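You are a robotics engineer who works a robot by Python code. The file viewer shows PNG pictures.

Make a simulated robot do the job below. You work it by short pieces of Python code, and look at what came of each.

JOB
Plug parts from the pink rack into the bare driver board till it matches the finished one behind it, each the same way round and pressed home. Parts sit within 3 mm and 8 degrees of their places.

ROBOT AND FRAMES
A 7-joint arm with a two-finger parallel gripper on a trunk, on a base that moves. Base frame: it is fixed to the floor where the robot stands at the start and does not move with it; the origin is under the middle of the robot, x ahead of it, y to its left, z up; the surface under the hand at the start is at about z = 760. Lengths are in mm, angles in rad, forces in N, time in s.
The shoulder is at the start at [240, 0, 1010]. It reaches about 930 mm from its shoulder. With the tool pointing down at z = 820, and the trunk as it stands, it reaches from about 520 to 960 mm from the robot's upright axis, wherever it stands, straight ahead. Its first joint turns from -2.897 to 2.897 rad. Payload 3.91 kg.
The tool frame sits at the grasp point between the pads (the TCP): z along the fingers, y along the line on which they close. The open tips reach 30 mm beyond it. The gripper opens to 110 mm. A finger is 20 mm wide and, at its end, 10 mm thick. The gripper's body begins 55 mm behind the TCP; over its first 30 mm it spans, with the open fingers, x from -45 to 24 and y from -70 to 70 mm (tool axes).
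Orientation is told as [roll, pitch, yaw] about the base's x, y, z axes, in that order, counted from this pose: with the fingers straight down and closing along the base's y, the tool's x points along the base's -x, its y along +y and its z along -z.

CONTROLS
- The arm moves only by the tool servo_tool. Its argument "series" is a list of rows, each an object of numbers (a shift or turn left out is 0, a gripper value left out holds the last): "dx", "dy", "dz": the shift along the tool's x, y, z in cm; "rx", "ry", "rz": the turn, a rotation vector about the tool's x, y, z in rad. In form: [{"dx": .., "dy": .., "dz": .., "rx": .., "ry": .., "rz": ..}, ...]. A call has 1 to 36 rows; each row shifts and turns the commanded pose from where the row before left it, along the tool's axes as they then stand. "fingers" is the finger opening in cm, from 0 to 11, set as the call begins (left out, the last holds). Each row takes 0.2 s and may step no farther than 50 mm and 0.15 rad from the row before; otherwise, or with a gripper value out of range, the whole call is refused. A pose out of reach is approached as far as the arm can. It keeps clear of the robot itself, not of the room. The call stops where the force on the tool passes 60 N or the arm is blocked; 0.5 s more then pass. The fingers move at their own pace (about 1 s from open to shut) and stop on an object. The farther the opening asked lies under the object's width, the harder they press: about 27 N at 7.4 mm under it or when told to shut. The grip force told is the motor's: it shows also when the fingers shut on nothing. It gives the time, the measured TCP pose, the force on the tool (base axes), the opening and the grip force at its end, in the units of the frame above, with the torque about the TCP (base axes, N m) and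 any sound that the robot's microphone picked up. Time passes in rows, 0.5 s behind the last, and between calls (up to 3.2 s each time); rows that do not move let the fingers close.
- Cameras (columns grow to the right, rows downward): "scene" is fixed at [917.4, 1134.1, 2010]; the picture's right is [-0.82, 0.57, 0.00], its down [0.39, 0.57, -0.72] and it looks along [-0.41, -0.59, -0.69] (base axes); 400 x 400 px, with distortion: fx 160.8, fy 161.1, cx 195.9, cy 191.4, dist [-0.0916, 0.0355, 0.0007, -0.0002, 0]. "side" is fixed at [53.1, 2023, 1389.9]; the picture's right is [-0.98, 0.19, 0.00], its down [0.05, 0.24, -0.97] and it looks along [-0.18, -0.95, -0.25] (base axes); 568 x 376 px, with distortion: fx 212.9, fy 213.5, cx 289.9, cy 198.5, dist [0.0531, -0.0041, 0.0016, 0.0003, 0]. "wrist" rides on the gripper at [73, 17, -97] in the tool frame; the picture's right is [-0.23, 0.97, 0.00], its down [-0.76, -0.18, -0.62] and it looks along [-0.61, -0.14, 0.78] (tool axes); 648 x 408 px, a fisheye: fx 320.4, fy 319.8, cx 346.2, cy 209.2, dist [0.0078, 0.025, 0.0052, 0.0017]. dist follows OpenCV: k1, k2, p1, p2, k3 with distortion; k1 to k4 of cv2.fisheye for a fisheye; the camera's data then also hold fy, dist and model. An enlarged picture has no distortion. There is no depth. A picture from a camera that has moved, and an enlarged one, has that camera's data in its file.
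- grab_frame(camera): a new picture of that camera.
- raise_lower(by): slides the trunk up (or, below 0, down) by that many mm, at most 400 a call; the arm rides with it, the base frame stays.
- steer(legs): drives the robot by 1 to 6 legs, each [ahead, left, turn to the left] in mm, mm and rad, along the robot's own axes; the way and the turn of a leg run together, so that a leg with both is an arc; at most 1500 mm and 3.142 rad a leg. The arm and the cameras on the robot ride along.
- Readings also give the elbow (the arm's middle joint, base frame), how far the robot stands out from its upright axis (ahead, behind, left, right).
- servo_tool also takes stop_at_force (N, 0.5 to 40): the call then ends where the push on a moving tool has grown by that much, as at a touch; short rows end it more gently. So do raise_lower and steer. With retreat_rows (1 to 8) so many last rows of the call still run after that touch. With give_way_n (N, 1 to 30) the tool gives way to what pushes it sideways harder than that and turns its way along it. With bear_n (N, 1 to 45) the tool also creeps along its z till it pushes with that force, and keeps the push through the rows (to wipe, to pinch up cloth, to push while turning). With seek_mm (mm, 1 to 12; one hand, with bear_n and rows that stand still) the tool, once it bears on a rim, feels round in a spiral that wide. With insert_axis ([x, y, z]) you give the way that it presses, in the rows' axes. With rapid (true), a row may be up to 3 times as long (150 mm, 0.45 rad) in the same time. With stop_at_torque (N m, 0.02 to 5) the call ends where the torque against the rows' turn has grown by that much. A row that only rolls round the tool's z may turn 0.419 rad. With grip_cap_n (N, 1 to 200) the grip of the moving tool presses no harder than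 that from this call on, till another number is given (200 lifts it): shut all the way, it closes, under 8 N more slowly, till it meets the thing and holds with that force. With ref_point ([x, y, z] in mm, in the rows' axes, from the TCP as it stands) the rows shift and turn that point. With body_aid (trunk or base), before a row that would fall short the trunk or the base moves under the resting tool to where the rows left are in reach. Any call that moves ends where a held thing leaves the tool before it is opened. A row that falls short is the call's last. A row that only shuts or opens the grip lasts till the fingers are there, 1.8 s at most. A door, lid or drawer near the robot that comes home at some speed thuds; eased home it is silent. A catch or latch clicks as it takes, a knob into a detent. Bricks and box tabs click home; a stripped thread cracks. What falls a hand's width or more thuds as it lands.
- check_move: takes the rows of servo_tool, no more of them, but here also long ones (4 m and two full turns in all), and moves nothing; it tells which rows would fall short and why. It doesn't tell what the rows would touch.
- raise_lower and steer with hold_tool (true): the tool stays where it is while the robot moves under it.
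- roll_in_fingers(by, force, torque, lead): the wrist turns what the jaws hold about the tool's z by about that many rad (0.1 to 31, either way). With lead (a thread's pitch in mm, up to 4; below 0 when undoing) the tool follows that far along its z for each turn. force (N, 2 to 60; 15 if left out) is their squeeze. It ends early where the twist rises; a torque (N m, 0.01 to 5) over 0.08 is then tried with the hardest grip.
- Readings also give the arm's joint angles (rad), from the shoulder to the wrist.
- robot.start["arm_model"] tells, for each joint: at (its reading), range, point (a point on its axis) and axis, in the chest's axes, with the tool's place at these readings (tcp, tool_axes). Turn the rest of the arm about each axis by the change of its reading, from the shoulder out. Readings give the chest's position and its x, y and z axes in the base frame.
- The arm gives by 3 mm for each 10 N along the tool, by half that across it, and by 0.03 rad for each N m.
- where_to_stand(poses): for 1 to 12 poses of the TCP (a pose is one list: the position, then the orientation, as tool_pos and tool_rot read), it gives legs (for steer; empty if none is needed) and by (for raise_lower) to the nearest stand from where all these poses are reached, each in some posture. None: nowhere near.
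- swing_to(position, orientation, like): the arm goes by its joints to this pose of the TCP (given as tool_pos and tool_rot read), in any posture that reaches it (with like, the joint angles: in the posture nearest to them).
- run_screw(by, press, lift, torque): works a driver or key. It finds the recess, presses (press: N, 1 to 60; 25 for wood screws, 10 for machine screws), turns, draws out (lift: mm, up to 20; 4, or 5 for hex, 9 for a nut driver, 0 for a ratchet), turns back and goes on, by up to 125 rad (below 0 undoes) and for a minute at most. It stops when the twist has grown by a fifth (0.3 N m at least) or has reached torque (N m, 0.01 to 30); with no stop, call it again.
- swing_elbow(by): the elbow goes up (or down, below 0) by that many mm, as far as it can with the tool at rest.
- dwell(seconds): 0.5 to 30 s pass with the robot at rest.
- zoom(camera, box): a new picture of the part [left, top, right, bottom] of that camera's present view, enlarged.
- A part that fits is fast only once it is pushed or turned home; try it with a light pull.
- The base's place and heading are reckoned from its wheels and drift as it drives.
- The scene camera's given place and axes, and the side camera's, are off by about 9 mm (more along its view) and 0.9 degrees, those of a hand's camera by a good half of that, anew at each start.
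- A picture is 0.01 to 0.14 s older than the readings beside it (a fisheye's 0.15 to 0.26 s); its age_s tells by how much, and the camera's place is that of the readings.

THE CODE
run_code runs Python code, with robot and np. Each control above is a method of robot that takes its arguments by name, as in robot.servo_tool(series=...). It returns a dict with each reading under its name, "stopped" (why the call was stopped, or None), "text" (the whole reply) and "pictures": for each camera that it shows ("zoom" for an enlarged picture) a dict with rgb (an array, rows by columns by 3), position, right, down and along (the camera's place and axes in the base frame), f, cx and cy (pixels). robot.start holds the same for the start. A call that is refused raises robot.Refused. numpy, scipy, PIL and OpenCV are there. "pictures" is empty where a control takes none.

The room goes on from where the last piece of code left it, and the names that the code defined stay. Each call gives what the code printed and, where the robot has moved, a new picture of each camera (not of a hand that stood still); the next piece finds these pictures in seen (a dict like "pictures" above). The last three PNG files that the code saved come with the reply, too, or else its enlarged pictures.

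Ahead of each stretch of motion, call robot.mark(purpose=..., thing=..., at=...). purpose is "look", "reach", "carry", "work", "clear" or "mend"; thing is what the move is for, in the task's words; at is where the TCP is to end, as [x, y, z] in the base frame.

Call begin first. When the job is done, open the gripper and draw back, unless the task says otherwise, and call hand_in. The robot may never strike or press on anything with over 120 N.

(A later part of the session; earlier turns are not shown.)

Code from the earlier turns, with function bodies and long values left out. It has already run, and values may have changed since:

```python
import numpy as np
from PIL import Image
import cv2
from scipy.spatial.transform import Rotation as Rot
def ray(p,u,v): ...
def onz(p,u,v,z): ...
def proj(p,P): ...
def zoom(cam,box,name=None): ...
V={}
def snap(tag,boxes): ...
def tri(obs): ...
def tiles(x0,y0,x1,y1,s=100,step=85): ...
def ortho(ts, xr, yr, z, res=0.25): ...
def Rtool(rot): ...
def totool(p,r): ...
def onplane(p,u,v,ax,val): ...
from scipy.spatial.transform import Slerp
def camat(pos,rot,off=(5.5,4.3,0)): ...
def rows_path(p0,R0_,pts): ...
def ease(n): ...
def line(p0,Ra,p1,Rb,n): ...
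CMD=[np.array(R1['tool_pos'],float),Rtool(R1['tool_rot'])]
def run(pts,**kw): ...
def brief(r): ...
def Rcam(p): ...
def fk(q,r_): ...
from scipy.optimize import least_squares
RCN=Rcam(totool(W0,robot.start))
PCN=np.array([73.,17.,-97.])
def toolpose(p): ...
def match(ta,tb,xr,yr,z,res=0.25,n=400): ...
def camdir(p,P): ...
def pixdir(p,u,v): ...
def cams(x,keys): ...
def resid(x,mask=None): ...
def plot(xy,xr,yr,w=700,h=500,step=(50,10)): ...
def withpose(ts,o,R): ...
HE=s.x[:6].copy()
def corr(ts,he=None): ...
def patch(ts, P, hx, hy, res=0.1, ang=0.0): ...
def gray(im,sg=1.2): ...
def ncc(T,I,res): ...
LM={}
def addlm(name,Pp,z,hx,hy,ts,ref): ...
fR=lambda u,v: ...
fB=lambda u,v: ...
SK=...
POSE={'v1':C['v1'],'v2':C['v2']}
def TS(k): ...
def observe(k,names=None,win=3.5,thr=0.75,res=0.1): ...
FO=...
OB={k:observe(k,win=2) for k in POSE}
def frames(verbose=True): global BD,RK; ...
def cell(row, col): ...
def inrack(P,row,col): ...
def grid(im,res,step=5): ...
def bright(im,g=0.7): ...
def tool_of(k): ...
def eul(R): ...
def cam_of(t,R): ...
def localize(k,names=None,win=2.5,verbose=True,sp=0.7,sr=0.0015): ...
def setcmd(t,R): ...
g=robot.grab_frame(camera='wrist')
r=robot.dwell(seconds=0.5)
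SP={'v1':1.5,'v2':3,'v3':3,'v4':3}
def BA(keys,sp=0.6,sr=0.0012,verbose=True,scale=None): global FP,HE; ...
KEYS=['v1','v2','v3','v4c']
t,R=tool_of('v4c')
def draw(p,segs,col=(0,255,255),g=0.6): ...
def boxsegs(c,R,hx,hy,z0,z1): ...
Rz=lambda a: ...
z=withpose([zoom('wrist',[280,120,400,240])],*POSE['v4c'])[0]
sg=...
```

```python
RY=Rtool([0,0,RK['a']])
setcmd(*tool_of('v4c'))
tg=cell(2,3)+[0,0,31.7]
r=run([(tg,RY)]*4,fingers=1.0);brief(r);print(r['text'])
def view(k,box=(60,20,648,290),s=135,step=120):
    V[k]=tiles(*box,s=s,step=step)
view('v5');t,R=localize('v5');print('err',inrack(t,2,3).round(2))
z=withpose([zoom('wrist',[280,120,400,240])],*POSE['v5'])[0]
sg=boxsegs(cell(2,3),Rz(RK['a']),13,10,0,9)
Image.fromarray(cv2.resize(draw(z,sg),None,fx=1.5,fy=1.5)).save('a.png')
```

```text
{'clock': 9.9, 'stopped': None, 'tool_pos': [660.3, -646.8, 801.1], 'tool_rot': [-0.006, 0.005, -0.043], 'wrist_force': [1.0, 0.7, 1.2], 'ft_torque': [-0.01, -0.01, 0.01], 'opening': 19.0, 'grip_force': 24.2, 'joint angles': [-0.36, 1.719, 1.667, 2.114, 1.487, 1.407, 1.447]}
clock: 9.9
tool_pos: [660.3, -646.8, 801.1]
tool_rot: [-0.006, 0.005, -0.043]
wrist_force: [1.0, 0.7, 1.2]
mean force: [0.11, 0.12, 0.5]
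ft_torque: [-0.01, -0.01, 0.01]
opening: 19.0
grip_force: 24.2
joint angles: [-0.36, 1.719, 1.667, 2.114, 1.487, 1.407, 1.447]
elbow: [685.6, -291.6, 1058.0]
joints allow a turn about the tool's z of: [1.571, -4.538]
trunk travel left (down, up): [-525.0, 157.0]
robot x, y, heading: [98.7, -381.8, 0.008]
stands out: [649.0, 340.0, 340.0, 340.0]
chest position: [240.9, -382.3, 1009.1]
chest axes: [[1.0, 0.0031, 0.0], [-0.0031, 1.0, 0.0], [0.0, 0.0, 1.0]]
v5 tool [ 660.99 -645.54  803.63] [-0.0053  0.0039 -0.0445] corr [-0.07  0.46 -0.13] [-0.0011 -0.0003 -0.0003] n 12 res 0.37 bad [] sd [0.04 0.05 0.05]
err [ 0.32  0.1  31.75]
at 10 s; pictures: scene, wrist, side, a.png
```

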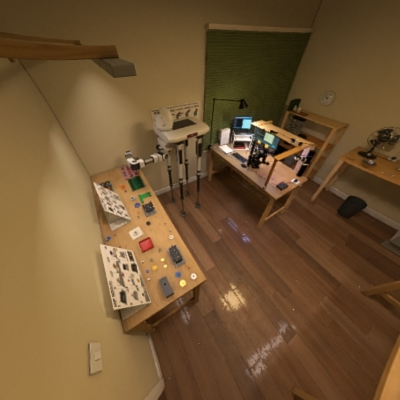

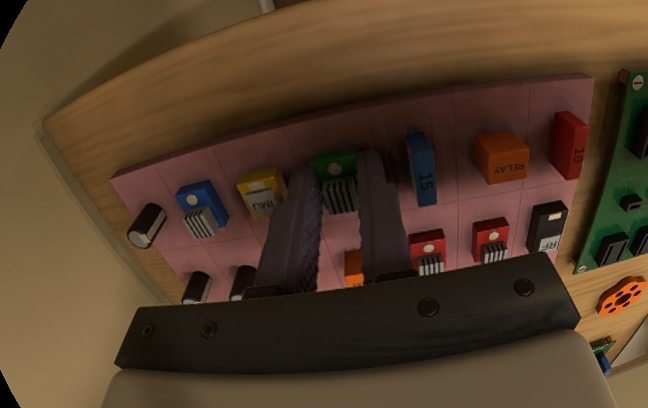

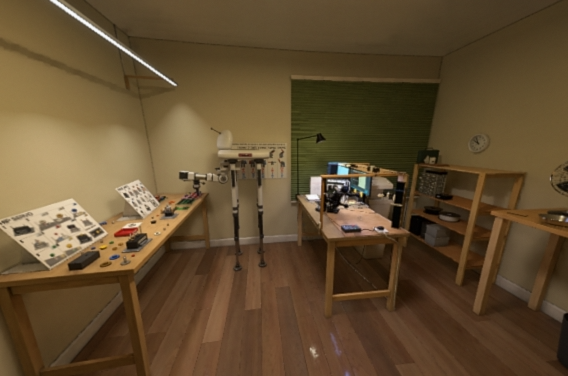

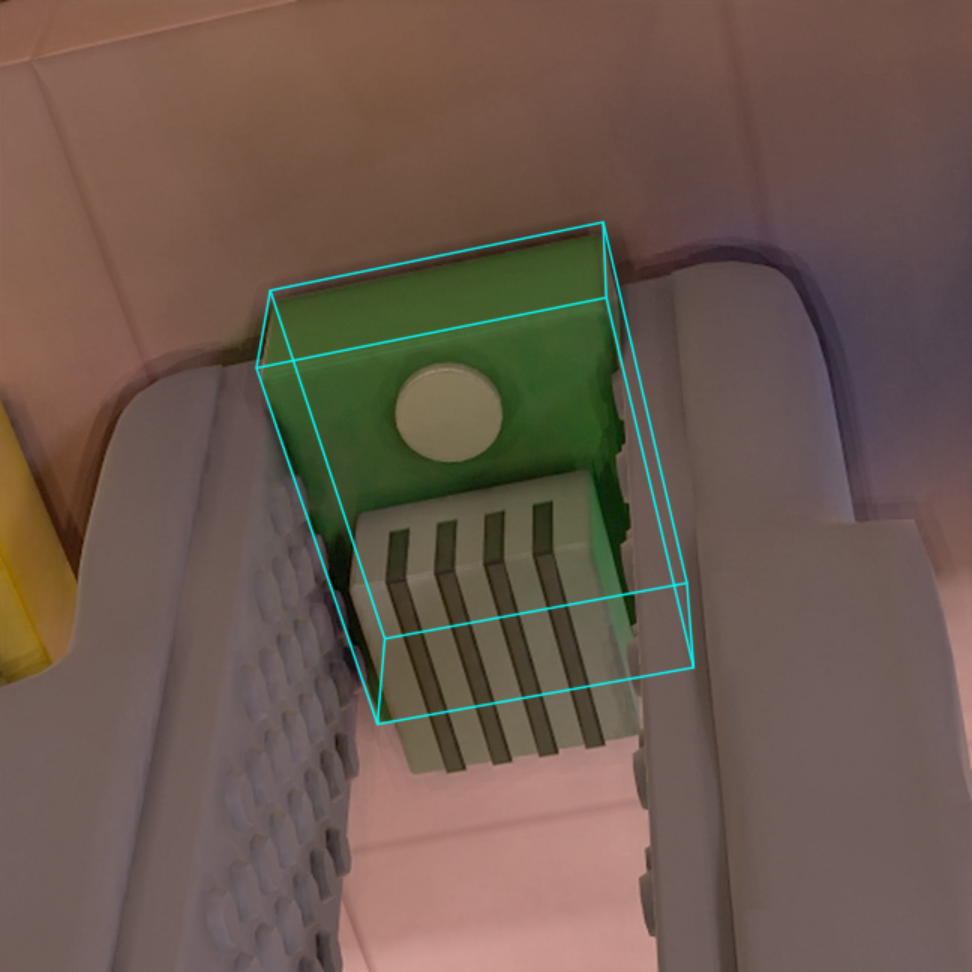

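```python
def ss(t): t=np.clip(t,0,1);return 3*t**2-2*t**3
def arch(p0,Ra,p1,Rb,H,zc0,zc1,vmax=46,wmax=0.14,still=1,slow_end=True):
    p0=np.array(p0,float);p1=np.array(p1,float)
    Tu=max(2.0,np.sqrt(max(H-p0[2],0))*0.58);Td=max(2.0,np.sqrt(max(H-p1[2],0))*0.58)
    g=np.linspace(0,1,201)
    tu=0 if zc0<=p0[2] else Tu*np.interp((zc0-p0[2])/(H-p0[2]),ss(g),g)
    td=0 if zc1<=p1[2] else Td*np.interp((zc1-p1[2])/(H-p1[2]),ss(g),g)
    dist=np.linalg.norm((p1-p0)[:2]);ang=Rot.from_matrix(Ra.T@Rb).magnitude()
    hs=lambda t:0.35*np.clip(t,0,1)+0.65*ss(t)
    Th=max(1.33*dist/vmax,1.33*ang/wmax,2.5,Tu+Td-tu-td)
    N=int(np.ceil(tu+Th+td));Th=N-tu-td
    sl=Slerp([0,1],Rot.from_matrix([Ra,Rb]));pts=[]
    for i in range(1,N+1):
        h=float(hs((i-tu)/Th));z=H-(H-p0[2])*(1-ss(i/Tu))-(H-p1[2])*(1-ss((N-i)/Td))
        q=p0+(p1-p0)*h;q[2]=z;pts.append((q,sl(min(h,1)).as_matrix()))
    return pts+[pts[-1]]*still
def rel(t,R,c,a):  # pose of the part in the tool frame
    return R.T@(c-t),R.T@Rz(a)
def toolfor(G,c,a):
    R=Rz(a)@G[1].T;return c-R@G[0],R
G=rel(*tool_of('v5'),cell(2,3),RK['a']);print(G[0])
row=np.array([LM['B%d'%i]['P'] for i in range(1,7)]);print(row.round(2));ba=np.arctan2(row[-1,0]-row[0,0],row[0,1]-row[-1,1]);print(ba)
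HOLD0=zoom('wrist',[285,125,395,235])
ZR=RK['z']
tg,Rt=toolfor(G,LM['B5']['P']+[0,0,15],ba)
setcmd(*tool_of('v5'))
pts=arch(CMD[0],CMD[1],tg,Rt,ZR+72,ZR+60,ZR+58)
print(np.array([p for p,_ in pts]).round(1))
robot.mark(purpose='carry',thing='green driver',at=toolfor(G,LM['B5']['P'],ba)[0].tolist())
r=run(pts);brief(r)
GONE={'dot5'}
def live(): return [n for n in LM if n not in GONE]
view('v6');t,R=localize('v6',live(),win=3.5);print('tg',tg.round(2),eul(Rt).round(4))
HOLD1=zoom('wrist',[285,125,395,235])
Image.fromarray(np.hstack([bright(HOLD0['rgb']),bright(HOLD1['rgb'])])).save('a.png')
```

```text
[ 0.20069073  0.06601693 31.75020389]
[[ 774.2  -290.83  782.2 ]
 [ 772.41 -326.97  782.2 ]
 [ 770.63 -362.88  782.2 ]
 [ 769.1  -398.83  782.22]
 [ 767.3  -434.78  782.2 ]
 [ 765.75 -470.5   782.19]]
-0.04694987737959182
[[ 661.  -645.5  810.9]
 [ 661.  -645.5  826.4]
 [ 665.9 -635.9  840.3]
 [ 678.4 -611.   843.9]
 [ 695.3 -577.7  843.9]
 [ 714.3 -540.2  843.9]
 [ 733.2 -502.7  843.9]
 [ 750.1 -469.4  843.4]
 [ 762.7 -444.5  835.2]
 [ 767.6 -434.7  828.9]
 [ 767.6 -434.7  828.9]]
{'clock': 12.3, 'stopped': None, 'tool_pos': [765.6, -434.5, 826.8], 'tool_rot': [-0.006, 0.005, -0.043], 'wrist_force': [0.7, 0.5, -0.3], 'ft_torque': [0.01, 0.01, 0.01], 'opening': 19.0, 'grip_force': 25.0, 'joint angles': [-0.911, 1.717, 1.6, 2.066, 1.449, 1.471, 2.042]}
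v6 tool [ 763.88 -436.63  830.71] [-0.0067  0.0052 -0.0443] corr [-1.18 -2.55  3.36] [-0.0004  0.0003  0.001 ] n 21 res 0.62 bad [] sd [0.04 0.05 0.04]
tg [ 767.63 -434.69  828.95] [-0.0053  0.0039 -0.0445]
at 12 s; pictures: scene, wrist, side, a.png
```

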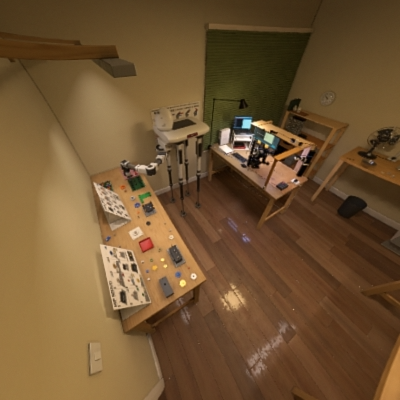

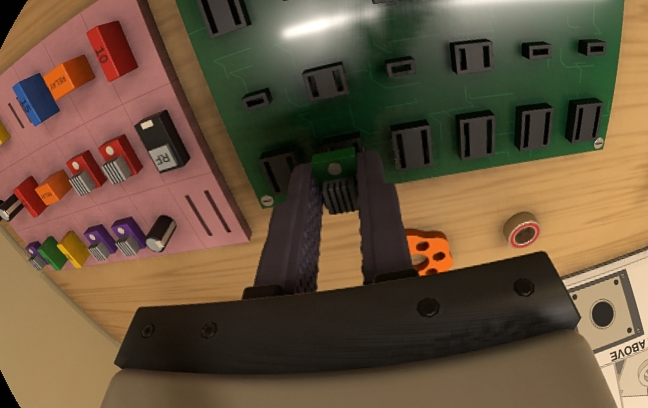

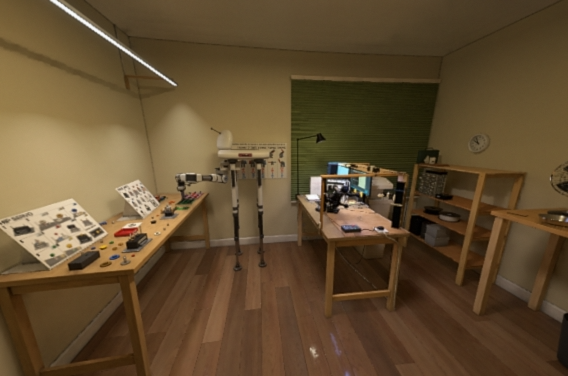

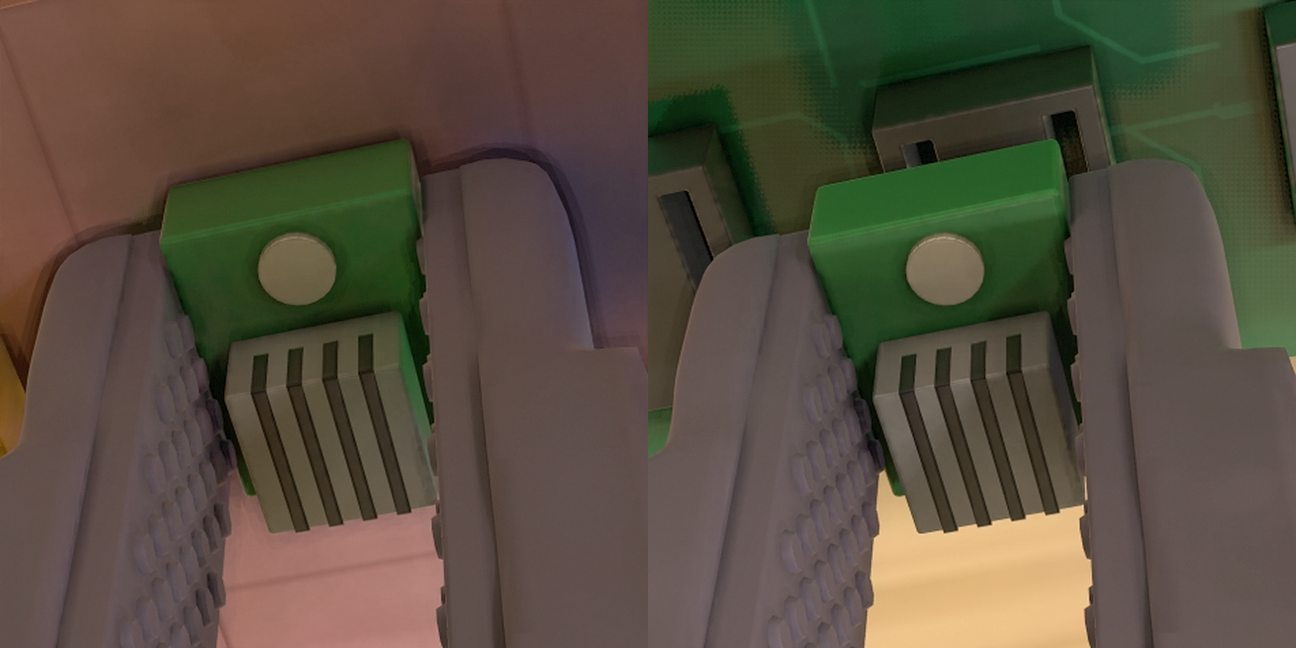

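```python
r=robot.dwell(seconds=0.5);brief(r)
V['v7']=tiles(20,0,648,290,s=110,step=100)
t,R=localize('v7',live(),win=3);print('tg',tg.round(2),eul(Rt).round(4))
print(list(OB['v7']))
KEYS=['v1','v2','v3','v4c','v5','v7']
OB['v5'].pop('dot5',None)
BA(KEYS,scale=0.3)
ims=[grid(bright(patch(TS('v7'),LM[n]['P'],15,13,0.08,ba)),0.08) for n in ['B4','B3','B2','B1','M5','M4','M3','M6']]
Image.fromarray(np.vstack([np.hstack(ims[:4]),np.hstack(ims[4:])])).save('a.png')
```

```text
{'clock': 12.8, 'stopped': None, 'tool_pos': [765.5, -434.8, 827.0], 'tool_rot': [-0.006, 0.005, -0.043], 'wrist_force': [0.5, 0.1, 0.1], 'ft_torque': [0.0, -0.02, -0.02], 'opening': 19.0, 'grip_force': 24.8, 'joint angles': [-0.909, 1.717, 1.6, 2.066, 1.449, 1.473, 2.04]}
v7 tool [ 765.69 -434.52  828.72] [-0.0047  0.0034 -0.0442] corr [ 0.75 -0.08  1.13] [ 0.0005 -0.0008  0.0005] n 33 res 0.67 bad [] sd [0.04 0.03 0.03]
tg [ 767.63 -434.69  828.95] [-0.0053  0.0039 -0.0445]
['g3', 'g4', 'g5', 'g6', 'g7', 'g9', 'dot0', 'dot1', 'dot2', 'dot3', 'dot4', 'RF', 'rl0', 'rl1', 't10', 't15', 't20', 't30', 'ct0', 'sl0', 'sl1', 'B1', 'B2', 'B3', 'B4', 'M1', 'M2', 'M3', 'M5', 'F7', 's0', 's1', 's2']
HE [ 0.0015  0.0048  0.0006  6.3025  3.8759 -2.3461  9.7975  0.5774  0.1362] sd [0.0012 0.0012 0.001  0.4116 0.2076 0.6125 0.1205 0.2444 0.1746]
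res [0.3  0.67] []
fing [ 0.3  0.5  0.5 -0.3 -0.8 -0.6  0.1 -0.3  0.2  0.1  1.8 -0.4 -0.4  0.3 -0.1  0.2 -1.2 -0.2 -0.  -0.5 -0. ]
v1 [-0.0002 -0.0015 -0.0004] [-1.08  2.59  0.26]
v2 [-0.0006  0.0019  0.0006] [0.2  0.94 0.98]
v3 [0.0026 0.0011 0.0004] [-0.    0.23  0.31]
v4c [ 0.0001  0.0001 -0.0003] [-0.08 -0.57 -0.45]
v5 [-0.0008 -0.     -0.0002] [-0.23  0.33 -0.41]
v7 [ 0.0004 -0.0004  0.0006] [ 0.47 -0.22  0.77]
z rack 771.65 z socket 781.99 sd [0.54 0.37 0.73]
rack [ 720.4484 -648.5335   -0.0463   60.0487   37.9571] 0.15
at 13 s; pictures: scene, wrist, side, a.png
```

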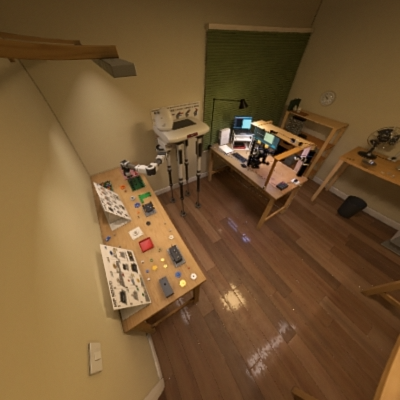

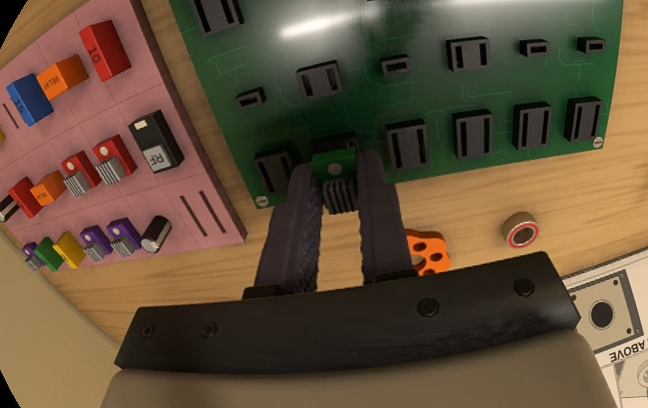

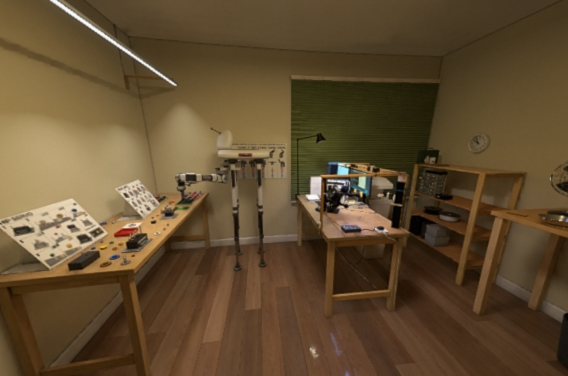

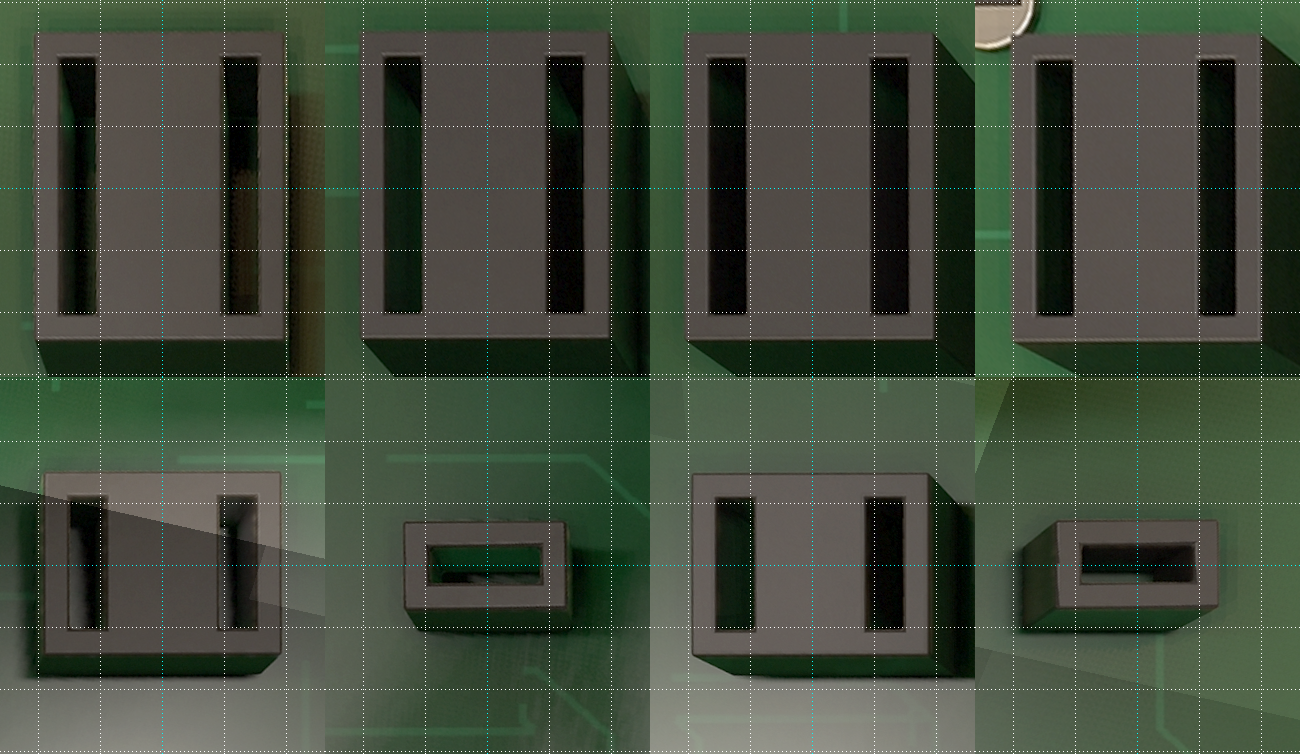

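```python
SL={}
for n in SK:
    if n[0]=='B': SL[n]=[(0,6.5,10.4,1.6),(0,-6.5,10.4,1.6)]
    elif n in('M3','M5'): SL[n]=[(0,6,5.4,1.6),(0,-6,5.4,1.6)]
    elif n[0]=='M': SL[n]=[(0,0,1.6,4.6)]
    elif n=='F5': SL[n]=[(0,8,18.4,1.6),(0,-8,18.4,1.6)]
    elif n=='F6': SL[n]=[(0,6,7.4,1.6),(0,-6,7.4,1.6)]
    elif n=='F7': SL[n]=[(0,6,13.4,1.6),(0,-6,13.4,1.6)]
    else: SL[n]=[(8,0,4.4,1.4),(-8,0,4.4,1.4)]
def slotfit(k,n,P=None,res=0.05,win=0.7,detail=False):
    P=LM[n]['P'] if P is None else P
    hx=max(abs(s[0])+s[2] for s in SL[n])+1.8;hy=max(abs(s[1])+s[3] for s in SL[n])+1.8
    im=patch(TS(k),P,hx,hy,res,ba)
    if (im.sum(2)==0).mean()>0.3: return None
    g=gray(im,1.5);ci,cj=g.shape[0]//2,g.shape[1]//2;ex=[];ey=[]
    def edge(prof,c,sign):
        d=np.gradient(prof)*sign;w=int(win/res);seg=d[c-w:c+w+1];i=int(np.argmax(seg))
        if i in(0,len(seg)-1): return np.nan
        if seg[i]/res<12: return np.nan
        return (i-w+0.5*(seg[i-1]-seg[i+1])/(seg[i-1]-2*seg[i]+seg[i+1]))*res
    for cx,cy,sx,sy in SL[n]:
        i0,i1=[int(round(ci-(cx+s*sx)/res)) for s in(1,-1)];j0,j1=[int(round(cj-(cy+s*sy)/res)) for s in(1,-1)];m=int(0.6/res)
        pr=np.median(g[i0+m:i1-m],0);ey.append([-edge(pr,j0,-1),-edge(pr,j1,1)])
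        pr=np.median(g[:,j0+m:j1-m],1);ex.append([-edge(pr,i0,-1),-edge(pr,i1,1)])
    return np.array(ex),np.array(ey)
for n in SK:
    for k in('v1','v7','v3'):
        if n in OB[k] or (k=='v7' and n in('M4','M6')):
            o=slotfit(k,n)
            if o: print(n,k,'x',o[0].ravel().round(2),'y',o[1].ravel().round(2),'->',np.round([o[0].mean(),o[1].mean()],2))
```

```text
B1 v1 x [-0.05  0.15 -0.    0.14] y [0.06 0.18 0.09 0.19] -> [0.06 0.13]
B1 v7 x [-0.06  0.15 -0.02  0.15] y [0.05 0.2  0.07 0.21] -> [0.05 0.13]
B2 v1 x [0.1  0.26 0.12 0.27] y [0.29 0.37 0.31 0.38] -> [0.19 0.34]
B2 v7 x [0.09 0.26 0.12 0.27] y [0.26 0.36 0.28 0.39] -> [0.18 0.32]
B3 v1 x [0.14 0.29 0.18 0.3 ] y [0.19 0.25 0.23 0.28] -> [0.23 0.24]
B3 v7 x [0.22 0.35 0.24 0.36] y [0.22 0.31 0.24 0.38] -> [0.29 0.29]
B4 v1 x [0.02 0.13 0.04 0.12] y [0.2  0.24 0.24 0.29] -> [0.08 0.24]
B4 v7 x [0.15 0.24 0.17 0.27] y [0.27 0.4  0.31 0.44] -> [0.21 0.36]
B4 v3 x [-0.04  0.34  0.03  0.36] y [0.14 0.36 0.15 0.39] -> [0.17 0.26]
B5 v1 x [0.28 0.36 0.3  0.41] y [0.33 0.34 0.33 0.37] -> [0.34 0.34]
B5 v3 x [0.18 0.52 0.18 0.52] y [0.21 0.43 0.24 0.44] -> [0.35 0.33]
B6 v1 x [0.14 0.2  0.17 0.2 ] y [0.07 0.04 0.12 0.05] -> [0.18 0.07]
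B6 v3 x [0.07 0.41 0.09 0.43] y [0.01 0.2  0.03 0.21] -> [0.25 0.11]
M1 v1 x [0.07 0.1 ] y [0.02 0.14] -> [0.08 0.08]
M1 v7 x [0.06 0.19] y [0.11 0.18] -> [0.12 0.15]
M2 v1 x [-0.04 -0.03] y [0.01 0.01] -> [-0.04  0.01]
M2 v7 x [0.03 0.14] y [0.04 0.08] -> [0.08 0.06]
M3 v1 x [0.05 0.09 0.07 0.11] y [0.16 0.19 0.19 0.21] -> [0.08 0.19]
M3 v7 x [0.1  0.03 0.12 0.05] y [0.21 0.18 0.24 0.29] -> [0.07 0.23]
M4 v1 x [ 0.08 -0.07] y [0.23 0.1 ] -> [0.   0.16]
M4 v7 x [ 0.1  -0.04] y [0.26 0.13] -> [0.03 0.2 ]
M4 v3 x [-0.06  0.27] y [0.3  0.43] -> [0.1  0.36]
M5 v1 x [0.18 0.17 0.17 0.17] y [-0.04 -0.03 -0.    0.03] -> [ 0.17 -0.01]
M5 v7 x [0.18 0.1  0.22 0.12] y [ 0.06 -0.07  0.09 -0.04] -> [0.16 0.01]
M5 v3 x [0.08 0.33 0.09 0.34] y [-0.12  0.09 -0.09  0.11] -> [ 0.21 -0.  ]
M6 v1 x [ 0.12 -0.05] y [ 0.01 -0.11] -> [ 0.03 -0.05]
M6 v7 x [0.19 0.05] y [-0.13 -0.05] -> [ 0.12 -0.09]
F1 v1 x [-0.19 -0.16 -0.19 -0.1 ] y [-0.07  0.4  -0.19  0.31] -> [-0.16  0.11]
F2 v1 x [-0.14 -0.08 -0.11 -0.04] y [-0.19  0.26 -0.22  0.25] -> [-0.1   0.02]
F3 v1 x [-0.06 -0.01 -0.04  0.04] y [-0.22  0.23 -0.24  0.17] -> [-0.02 -0.01]
F4 v1 x [0.04 0.06 0.07 0.09] y [-0.27  0.16 -0.26  0.11] -> [ 0.06 -0.06]
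F5 v1 x [-0.32 -0.28 -0.31 -0.23] y [0.37 0.39 0.41 0.55] -> [-0.28  0.43]
F6 v1 x [0.02 0.04 0.01 0.07] y [-0.09 -0.11 -0.06 -0.06] -> [ 0.03 -0.08]
F6 v3 x [-0.05  0.19 -0.05  0.19] y [-0.13  0.03 -0.11  0.06] -> [ 0.07 -0.04]
F7 v1 x [-0.22 -0.15 -0.16 -0.16] y [0.14 0.14 0.17 0.19] -> [-0.17  0.16]
F7 v7 x [-0.17 -0.06 -0.2  -0.03] y [0.08 0.19 0.1  0.23] -> [-0.12  0.15]
F7 v3 x [-0.22  0.03 -0.2   0.03] y [0.12 0.27 0.12 0.28] -> [-0.09  0.2 ]
at 13 s; pictures: none, as the robot has not moved
```

```python
for n in('F1','F2','F3','F4'): SL[n]=[(8,0,4.4,1.2),(-8,0,4.4,1.2)]
SO={}
def fit_sockets(keys):
    for n in SK:
        v=[]
        for k in keys:
            if n in OB[k] or (k=='v7' and n in('M4','M6')):
                o=slotfit(k,n)
                if o and np.isfinite(o[0]).all() and np.isfinite(o[1]).all(): v.append([o[0].mean(),o[1].mean(),0])
        if v: SO[n]=np.median(v,0)
fit_sockets(['v1','v3','v7'])
def SC(n): return LM[n]['P']+Rz(ba)@SO[n]
Bc=np.array([SC('B%d'%i) for i in range(1,7)]);Mc=np.array([SC('M%d'%i) for i in range(1,7)]);Fc=np.array([SC('F%d'%i) for i in range(1,8)])
ba=float(np.mean([-np.arctan(np.polyfit(A[:,1],A[:,0],1)[0]) for A in(Bc,Mc,Fc)]));print(ba,RK['a'])
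for A in(Bc,Mc,Fc): print(((A-Bc[0])@Rz(ba)).T[:2].round(2))
SL['R00']=SL['F5'];SL['R23']=SL['B1']
for k in('v1','v2','v3','v7'):
    o=slotfit(k,'R00',cell(0,0));print(k,o[0].ravel().round(2),o[1].ravel().round(2))
G=rel(*tool_of('v5'),cell(2,3),RK['a']);print(G[0])
t,R=tool_of('v7');pc=t+R@G[0];Rp=R@G[1]
print('part - socket',(Rz(ba).T@(pc-SC('B5'))).round(2),Rot.from_matrix(Rz(ba).T@Rp).as_rotvec().round(4))
```

```text
-0.04529698760611487 -0.04632511771448193
[[   0.      0.01   -0.02    0.04    0.03   -0.  ]
 [   0.    -35.95  -71.9  -107.83 -143.74 -179.71]]
[[ -43.93  -43.89  -43.97  -43.94  -43.95  -43.95]
 [  -0.04  -35.98  -71.92 -107.87 -143.77 -179.78]]
[[ -95.88  -95.9   -95.88  -95.89  -95.88  -95.86  -95.89]
 [   7.82  -17.15  -42.07  -67.03 -102.89 -142.78 -180.73]]
v1 [ 0.01 -0.07  0.04 -0.1 ] [0.25 0.05 0.29 0.1 ]
v2 [ 0.09 -0.09  0.08 -0.1 ] [0.26 0.07 0.28 0.07]
v3 [ 0.09 -0.08  0.05 -0.09] [0.23 0.04 0.24 0.06]
v7 [ 0.04 -0.14  0.06 -0.12] [ 0.17 -0.01  0.18 -0.  ]
[ 0.22037383  0.06065432 31.71108672]
part - socket [-2.22 -0.24 14.65] [ 0.0002 -0.0004 -0.0008]
at 13 s; pictures: none, as the robot has not moved
```

```python
RO=np.array([0,0.12,0])
def PC(row,col): return cell(row,col)+Rz(RK['a'])@RO
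G=rel(*tool_of('v5'),PC(2,3),RK['a'])
def perr(k,n):
    t,R=tool_of(k);pc=t+R@G[0];Rp=R@G[1];tip=pc+Rp@np.array([0,0,-7.])
    e=Rz(ba).T@(tip-SC(n));e[2]+=7
    print('part - socket',e.round(2),Rot.from_matrix(Rz(ba).T@Rp).as_rotvec().round(4));return e
perr('v7','B5')
setcmd(*tool_of('v7'))
tg,Rt=toolfor(G,SC('B5')+[0,0,10],ba)
r=run([(tg,CMD[1])]*4);brief(r)
view('v8',(150,0,648,240));localize('v8',live());e=perr('v8','B5')
z=zoom('wrist',[285,115,395,225]);Image.fromarray(bright(z['rgb'])).save('a.png')
```

```text
part - socket [-2.22 -0.12 14.65] [ 0.0002 -0.0004 -0.0008]
{'clock': 13.7, 'stopped': None, 'tool_pos': [769.0, -433.8, 822.2], 'tool_rot': [-0.006, 0.003, -0.043], 'wrist_force': [-0.1, -0.4, 0.2], 'ft_torque': [0.02, 0.0, -0.02], 'opening': 19.0, 'grip_force': 24.8, 'joint angles': [-0.908, 1.712, 1.611, 2.061, 1.459, 1.466, 2.042]}
v8 tool [ 767.25 -434.72  823.72] [-0.0049  0.0047 -0.0439] corr [-0.11  0.05  1.48] [-0.0002 -0.0014  0.0006] n 12 res 0.39 bad [] sd [0.06 0.06 0.05]
part - socket [-0.41 -0.09 10.01] [ 0.0002  0.0005 -0.0005]
at 14 s; pictures: scene, wrist, side, a.png
```

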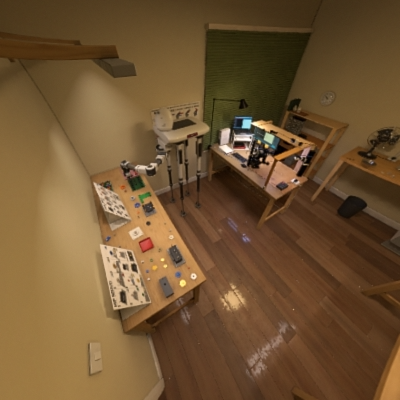

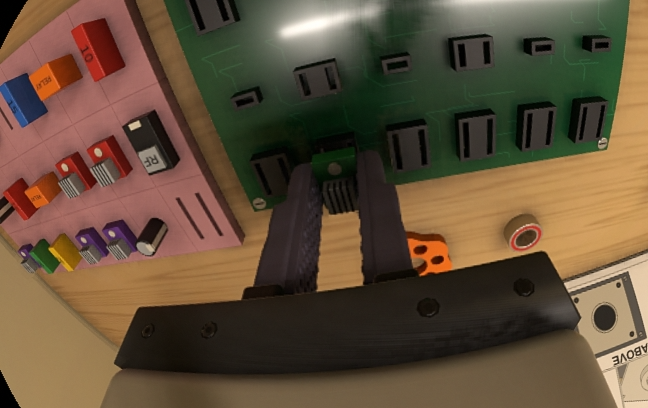

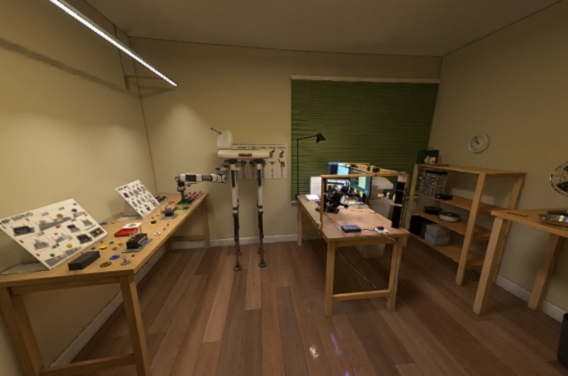

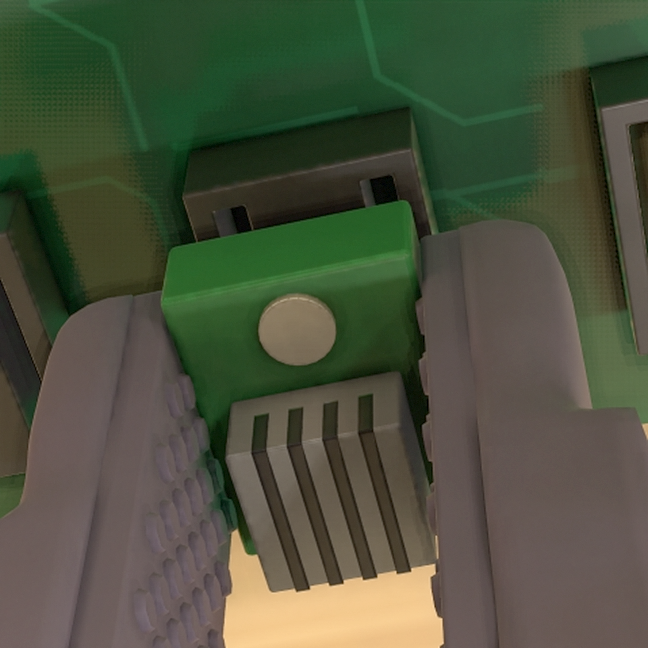

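```python
setcmd(*tool_of('v8'))
base=CMD[0]-Rz(ba)@e
pts=[(base+[0,0,h],CMD[1]) for h in(9,7.5,5.5,3,1,-0.5,-1.5)]
robot.mark(purpose='work',thing='green driver',at=base.tolist())
r=run(pts,stop_at_force=6);print(r['text'])
r=robot.dwell(seconds=0.5);brief(r);print(r.get('mean force'))
view('v9',(150,0,648,240));localize('v9',live());e=perr('v9','B5')
z=zoom('wrist',[285,115,395,225]);Image.fromarray(bright(z['rgb'])).save('a.png')
```

```text
clock: 15.3
tool_pos: [767.8, -434.8, 817.8]
tool_rot: [-0.005, 0.008, -0.042]
wrist_force: [-2.7, 1.8, 1.8]
ft_torque: [0.07, 0.1, -0.01]
opening: 19.0
grip_force: 24.4
joint angles: [-0.902, 1.707, 1.621, 2.054, 1.464, 1.464, 2.046]
elbow: [586.8, -127.7, 1058.6]
joints allow a turn about the tool's z of: [0.873, -5.061]
trunk travel left (down, up): [-525.0, 157.0]
robot x, y, heading: [98.6, -381.8, 0.008]
stands out: [717.0, 340.0, 340.0, 340.0]
chest position: [240.7, -382.3, 1009.1]
chest axes: [[1.0, 0.0031, 0.0003], [-0.0031, 1.0, -0.0001], [-0.0003, 0.0001, 1.0]]
stopped in row 6: the force on the tool changed by as much as was asked; the commanded pose now lies on the row's line, as far along as the tool got
{'clock': 15.9, 'stopped': None, 'tool_pos': [767.8, -434.8, 817.8], 'tool_rot': [-0.005, 0.008, -0.042], 'wrist_force': [-2.7, 1.6, 1.1], 'ft_torque': [0.04, 0.11, 0.0], 'opening': 19.0, 'grip_force': 24.5, 'joint angles': [-0.902, 1.707, 1.621, 2.054, 1.464, 1.464, 2.046]}
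[-2.16, 1.57, 1.05]
v9 tool [ 768.32 -434.57  819.42] [-0.003  0.006 -0.044] corr [-0.09 -0.4   1.28] [-0.0006  0.0005  0.001 ] n 12 res 0.37 bad [] sd [0.06 0.05 0.05]
part - socket [0.6  0.17 5.71] [ 0.002   0.0018 -0.0006]
at 16 s; pictures: scene, wrist, side, a.png
```

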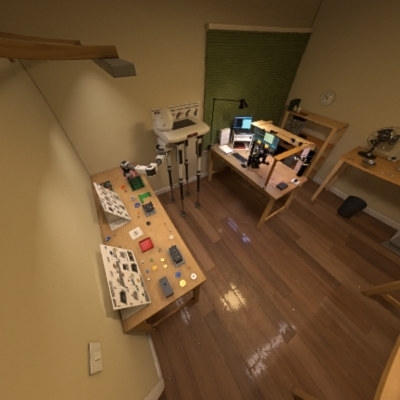

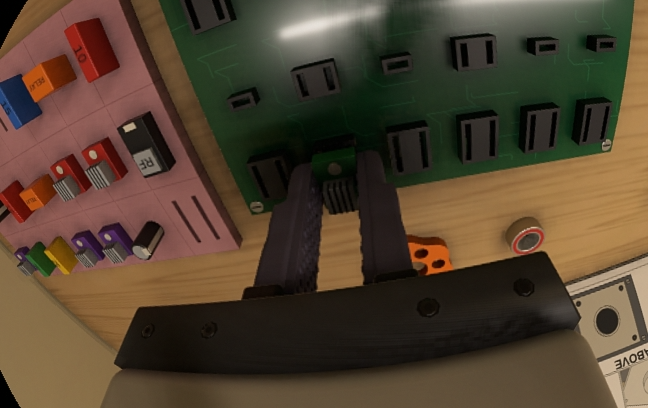

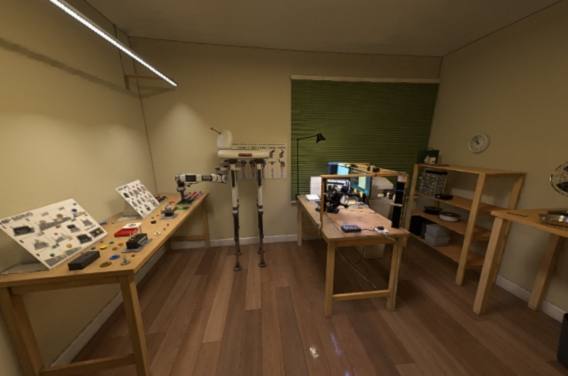

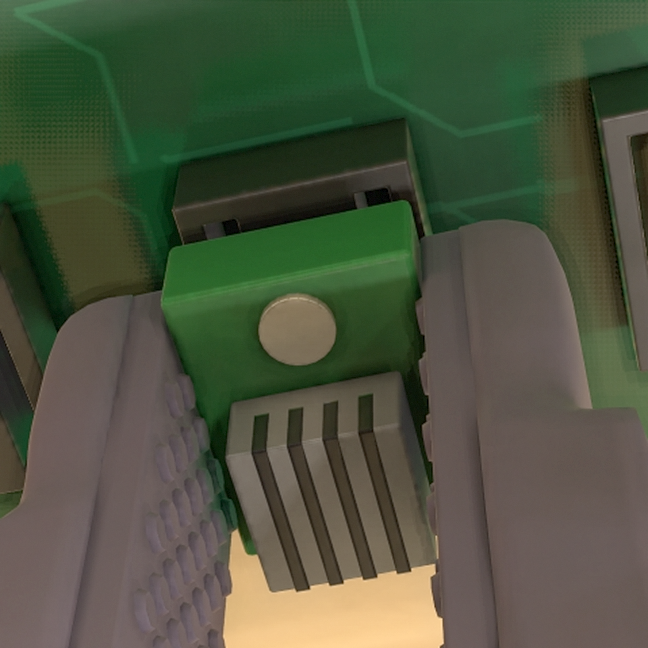

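```python
setcmd(*tool_of('v9'))
base=CMD[0]-Rz(ba)@np.array([0.9,-0.1,e[2]])
pts=[(base+[0,0,h],CMD[1]) for h in(5.5,4.5,3,1.5,0,-1.5,-3,-4.5,-6)]
r=run(pts,stop_at_force=18);print(r['text'])
r=robot.dwell(seconds=0.5);brief(r);print(r.get('mean force'))
view('v10',(150,0,648,240));localize('v10',live());e=perr('v10','B5')
z=zoom('wrist',[285,115,395,225]);Image.fromarray(bright(z['rgb'])).save('a.png')
```

```text
clock: 17.9
tool_pos: [768.7, -434.6, 810.4]
tool_rot: [-0.001, 0.006, -0.043]
wrist_force: [-2.6, 3.1, 14.1]
ft_torque: [0.05, 0.11, -0.01]
opening: 19.0
grip_force: 24.4
joint angles: [-0.901, 1.7, 1.634, 2.056, 1.478, 1.456, 2.04]
elbow: [588.7, -126.9, 1054.0]
joints allow a turn about the tool's z of: [0.873, -5.061]
trunk travel left (down, up): [-525.0, 157.0]
robot x, y, heading: [98.6, -381.7, 0.008]
stands out: [716.0, 340.0, 340.0, 340.0]
chest position: [239.7, -382.1, 1010.2]
chest axes: [[1.0, 0.0032, 0.0012], [-0.0032, 1.0, -0.0002], [-0.0012, 0.0002, 1.0]]
heard: snap
{'clock': 18.4, 'stopped': None, 'tool_pos': [768.7, -434.6, 810.4], 'tool_rot': [-0.004, 0.007, -0.043], 'wrist_force': [-2.8, 3.1, 13.9], 'ft_torque': [0.05, 0.09, -0.02], 'opening': 19.0, 'grip_force': 24.6, 'joint angles': [-0.901, 1.7, 1.634, 2.058, 1.478, 1.456, 2.04]}
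[-2.78, 2.6, 14.79]
v10 tool [ 767.56 -434.56  813.77] [-0.0029  0.0045 -0.0434] corr [-0.58 -0.09  0.79] [ 0.0008 -0.0008  0.0011] n 12 res 0.31 bad [] sd [0.05 0.05 0.05]
part - socket [-0.11  0.16  0.06] [ 0.0022  0.0004 -0.0001]
at 18 s; pictures: scene, wrist, side, a.png
```

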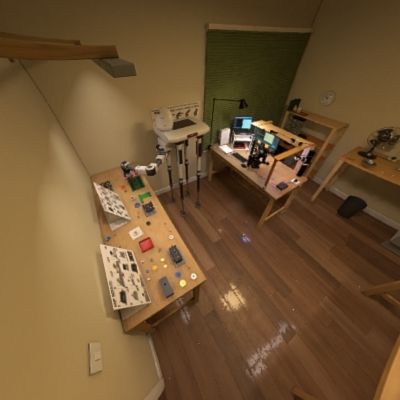

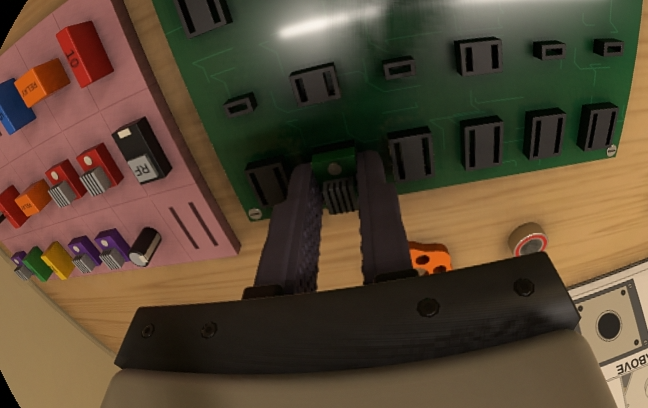

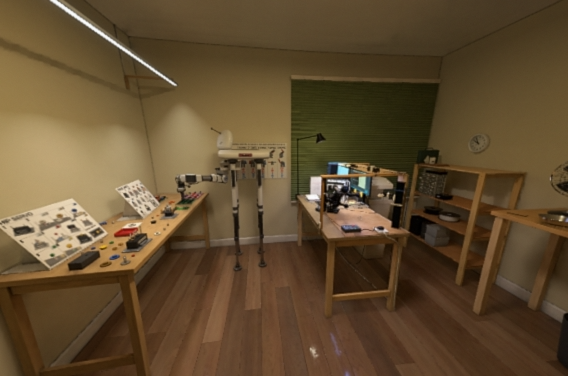

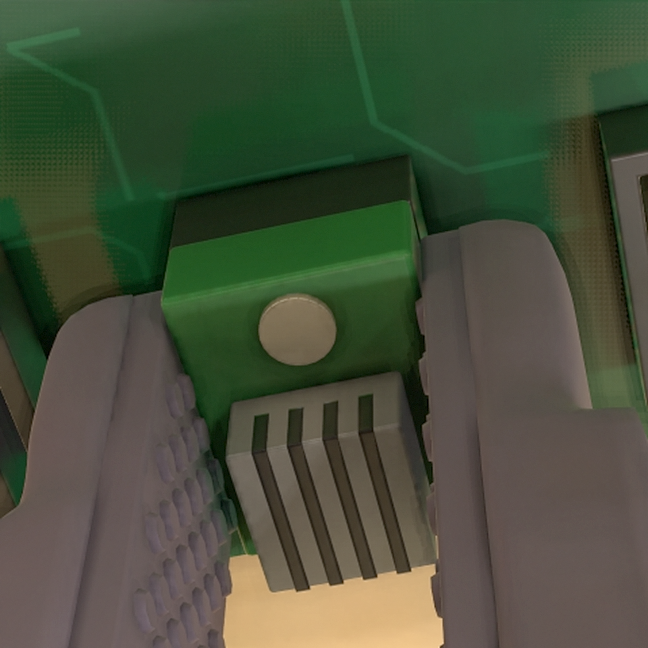

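```python
CMD[1]=Rtool([-0.005,0.0026,-0.0414]);CMD[0]=tool_of('v10')[0]-np.array([0,0,5.3])
ZR=RK['z'];ZS=SC('B5')[2];RY=Rtool([0,0,-0.0445])
LOG=[];NV=[10]
PART={(0,2):'dot0',(0,3):'dot1',(0,6):'dot2',(1,1):'dot3',(1,2):'dot4',(2,3):'dot5',(1,0):'RF',(1,3):'rl0',(2,1):'rl1',(1,4):'t10',(2,2):'t15',(0,4):'t20',(2,4):'IMU',(0,1):'ct0',(1,5):'ct1',(1,6):'ct2',(2,6):'ct3'}
PEND={}
def placed(rc,n):
    GONE.add(n)
    if rc in PART:
        L=LM[PART[rc]];PEND['p'+n]=dict(P=SC(n)+Rz(ba)@(Rz(RK['a']).T@(L['P']-PC(*rc))),src=PART[rc])
def adopt(k):
    ts=TS(k)
    for n in list(PEND):
        L=LM[PEND[n]['src']];P=PEND[n]['P']
        if 'T' not in L: continue
        I=patch(ts,P,L['h'][0]+1.2,L['h'][1]+1.2,0.1)
        if (I.sum(2)==0).mean()>0.01: continue
        dl,sc=ncc(L['T'],gray(I),0.1)
        if sc>0.95:
            LM[n]=dict(P=P+dl,h=L['h'],ref=k,d=camdir(ts[0],P+dl));OB[k][n]=(LM[n]['d'],1.0);del PEND[n];print('  seen on board:',n,'off',dl[:2].round(2),round(sc,2))
def look(box=(60,0,648,270),win=2.5,add=True):
    NV[0]+=1;k='v%d'%NV[0];view(k,box);t,R=localize(k,live(),win=win)
    print('  actual - commanded',(t-CMD[0]).round(2),Rot.from_matrix(R@CMD[1].T).as_rotvec().round(4))
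    LOG.append((k,CMD[0].copy(),eul(CMD[1]),t,eul(R)))
    if add and len(OB[k])>=5: adopt(k)
    return k,t,R
def say(r):
    h=[l for l in r['text'].split('\n') if l.startswith('heard') or l.startswith('stopped') or 'short' in l or 'left' in l[5:12] and 'trunk' not in l]
    print('t',r['clock'],'F',r.get('mean force',r['wrist_force']),'T',r['ft_torque'],'open',r['opening'],r['grip_force'],'j7',r['joint angles'][6],r['stopped'],h)
def leave_to(rc,name,opening,Rg=None,seat=None,hover=27,H=78):
    Rg=RY if Rg is None else Rg
    p=CMD[0].copy();pts=[]
    if seat is not None:
        pts=[(p+(seat-p)*0.6,CMD[1]),(seat,CMD[1]),(seat,CMD[1])];p=seat
    tg=PC(*rc)+[0,0,30+hover]
    pts+=arch(p,CMD[1],tg,Rg,ZR+H,ZS+56,ZR+H-6,still=3)
    robot.mark(purpose='reach',thing=name+' in the pink rack',at=(PC(*rc)+[0,0,31.7]).tolist())
    r=run(pts,fingers=opening/10);say(r);return r
placed((2,3),'B5')
r=leave_to((0,2),'purple driver',25,seat=tool_of('v10')[0])
k,t,R=look()
```

```text
t 21.7 F [-0.03, 0.21, 0.0] T [0.01, -0.04, 0.04] open 25.2 0.2 j7 1.812 None []
v11 tool [ 784.18 -614.31  828.24] [-0.0027  0.004  -0.0438] corr [0.11 0.44 1.04] [ 0.0009 -0.0011  0.0004] n 23 res 0.41 bad [] sd [0.05 0.04 0.05]
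  actual - commanded [ 1.99 -1.03 -0.41] [-0.0026  0.0041  0.0007]
  seen on board: pB5 off [0.1  0.41] 0.97
at 22 s; pictures: scene, wrist, side, 272_zoom.png, 273_zoom.png, 274_zoom.png
```

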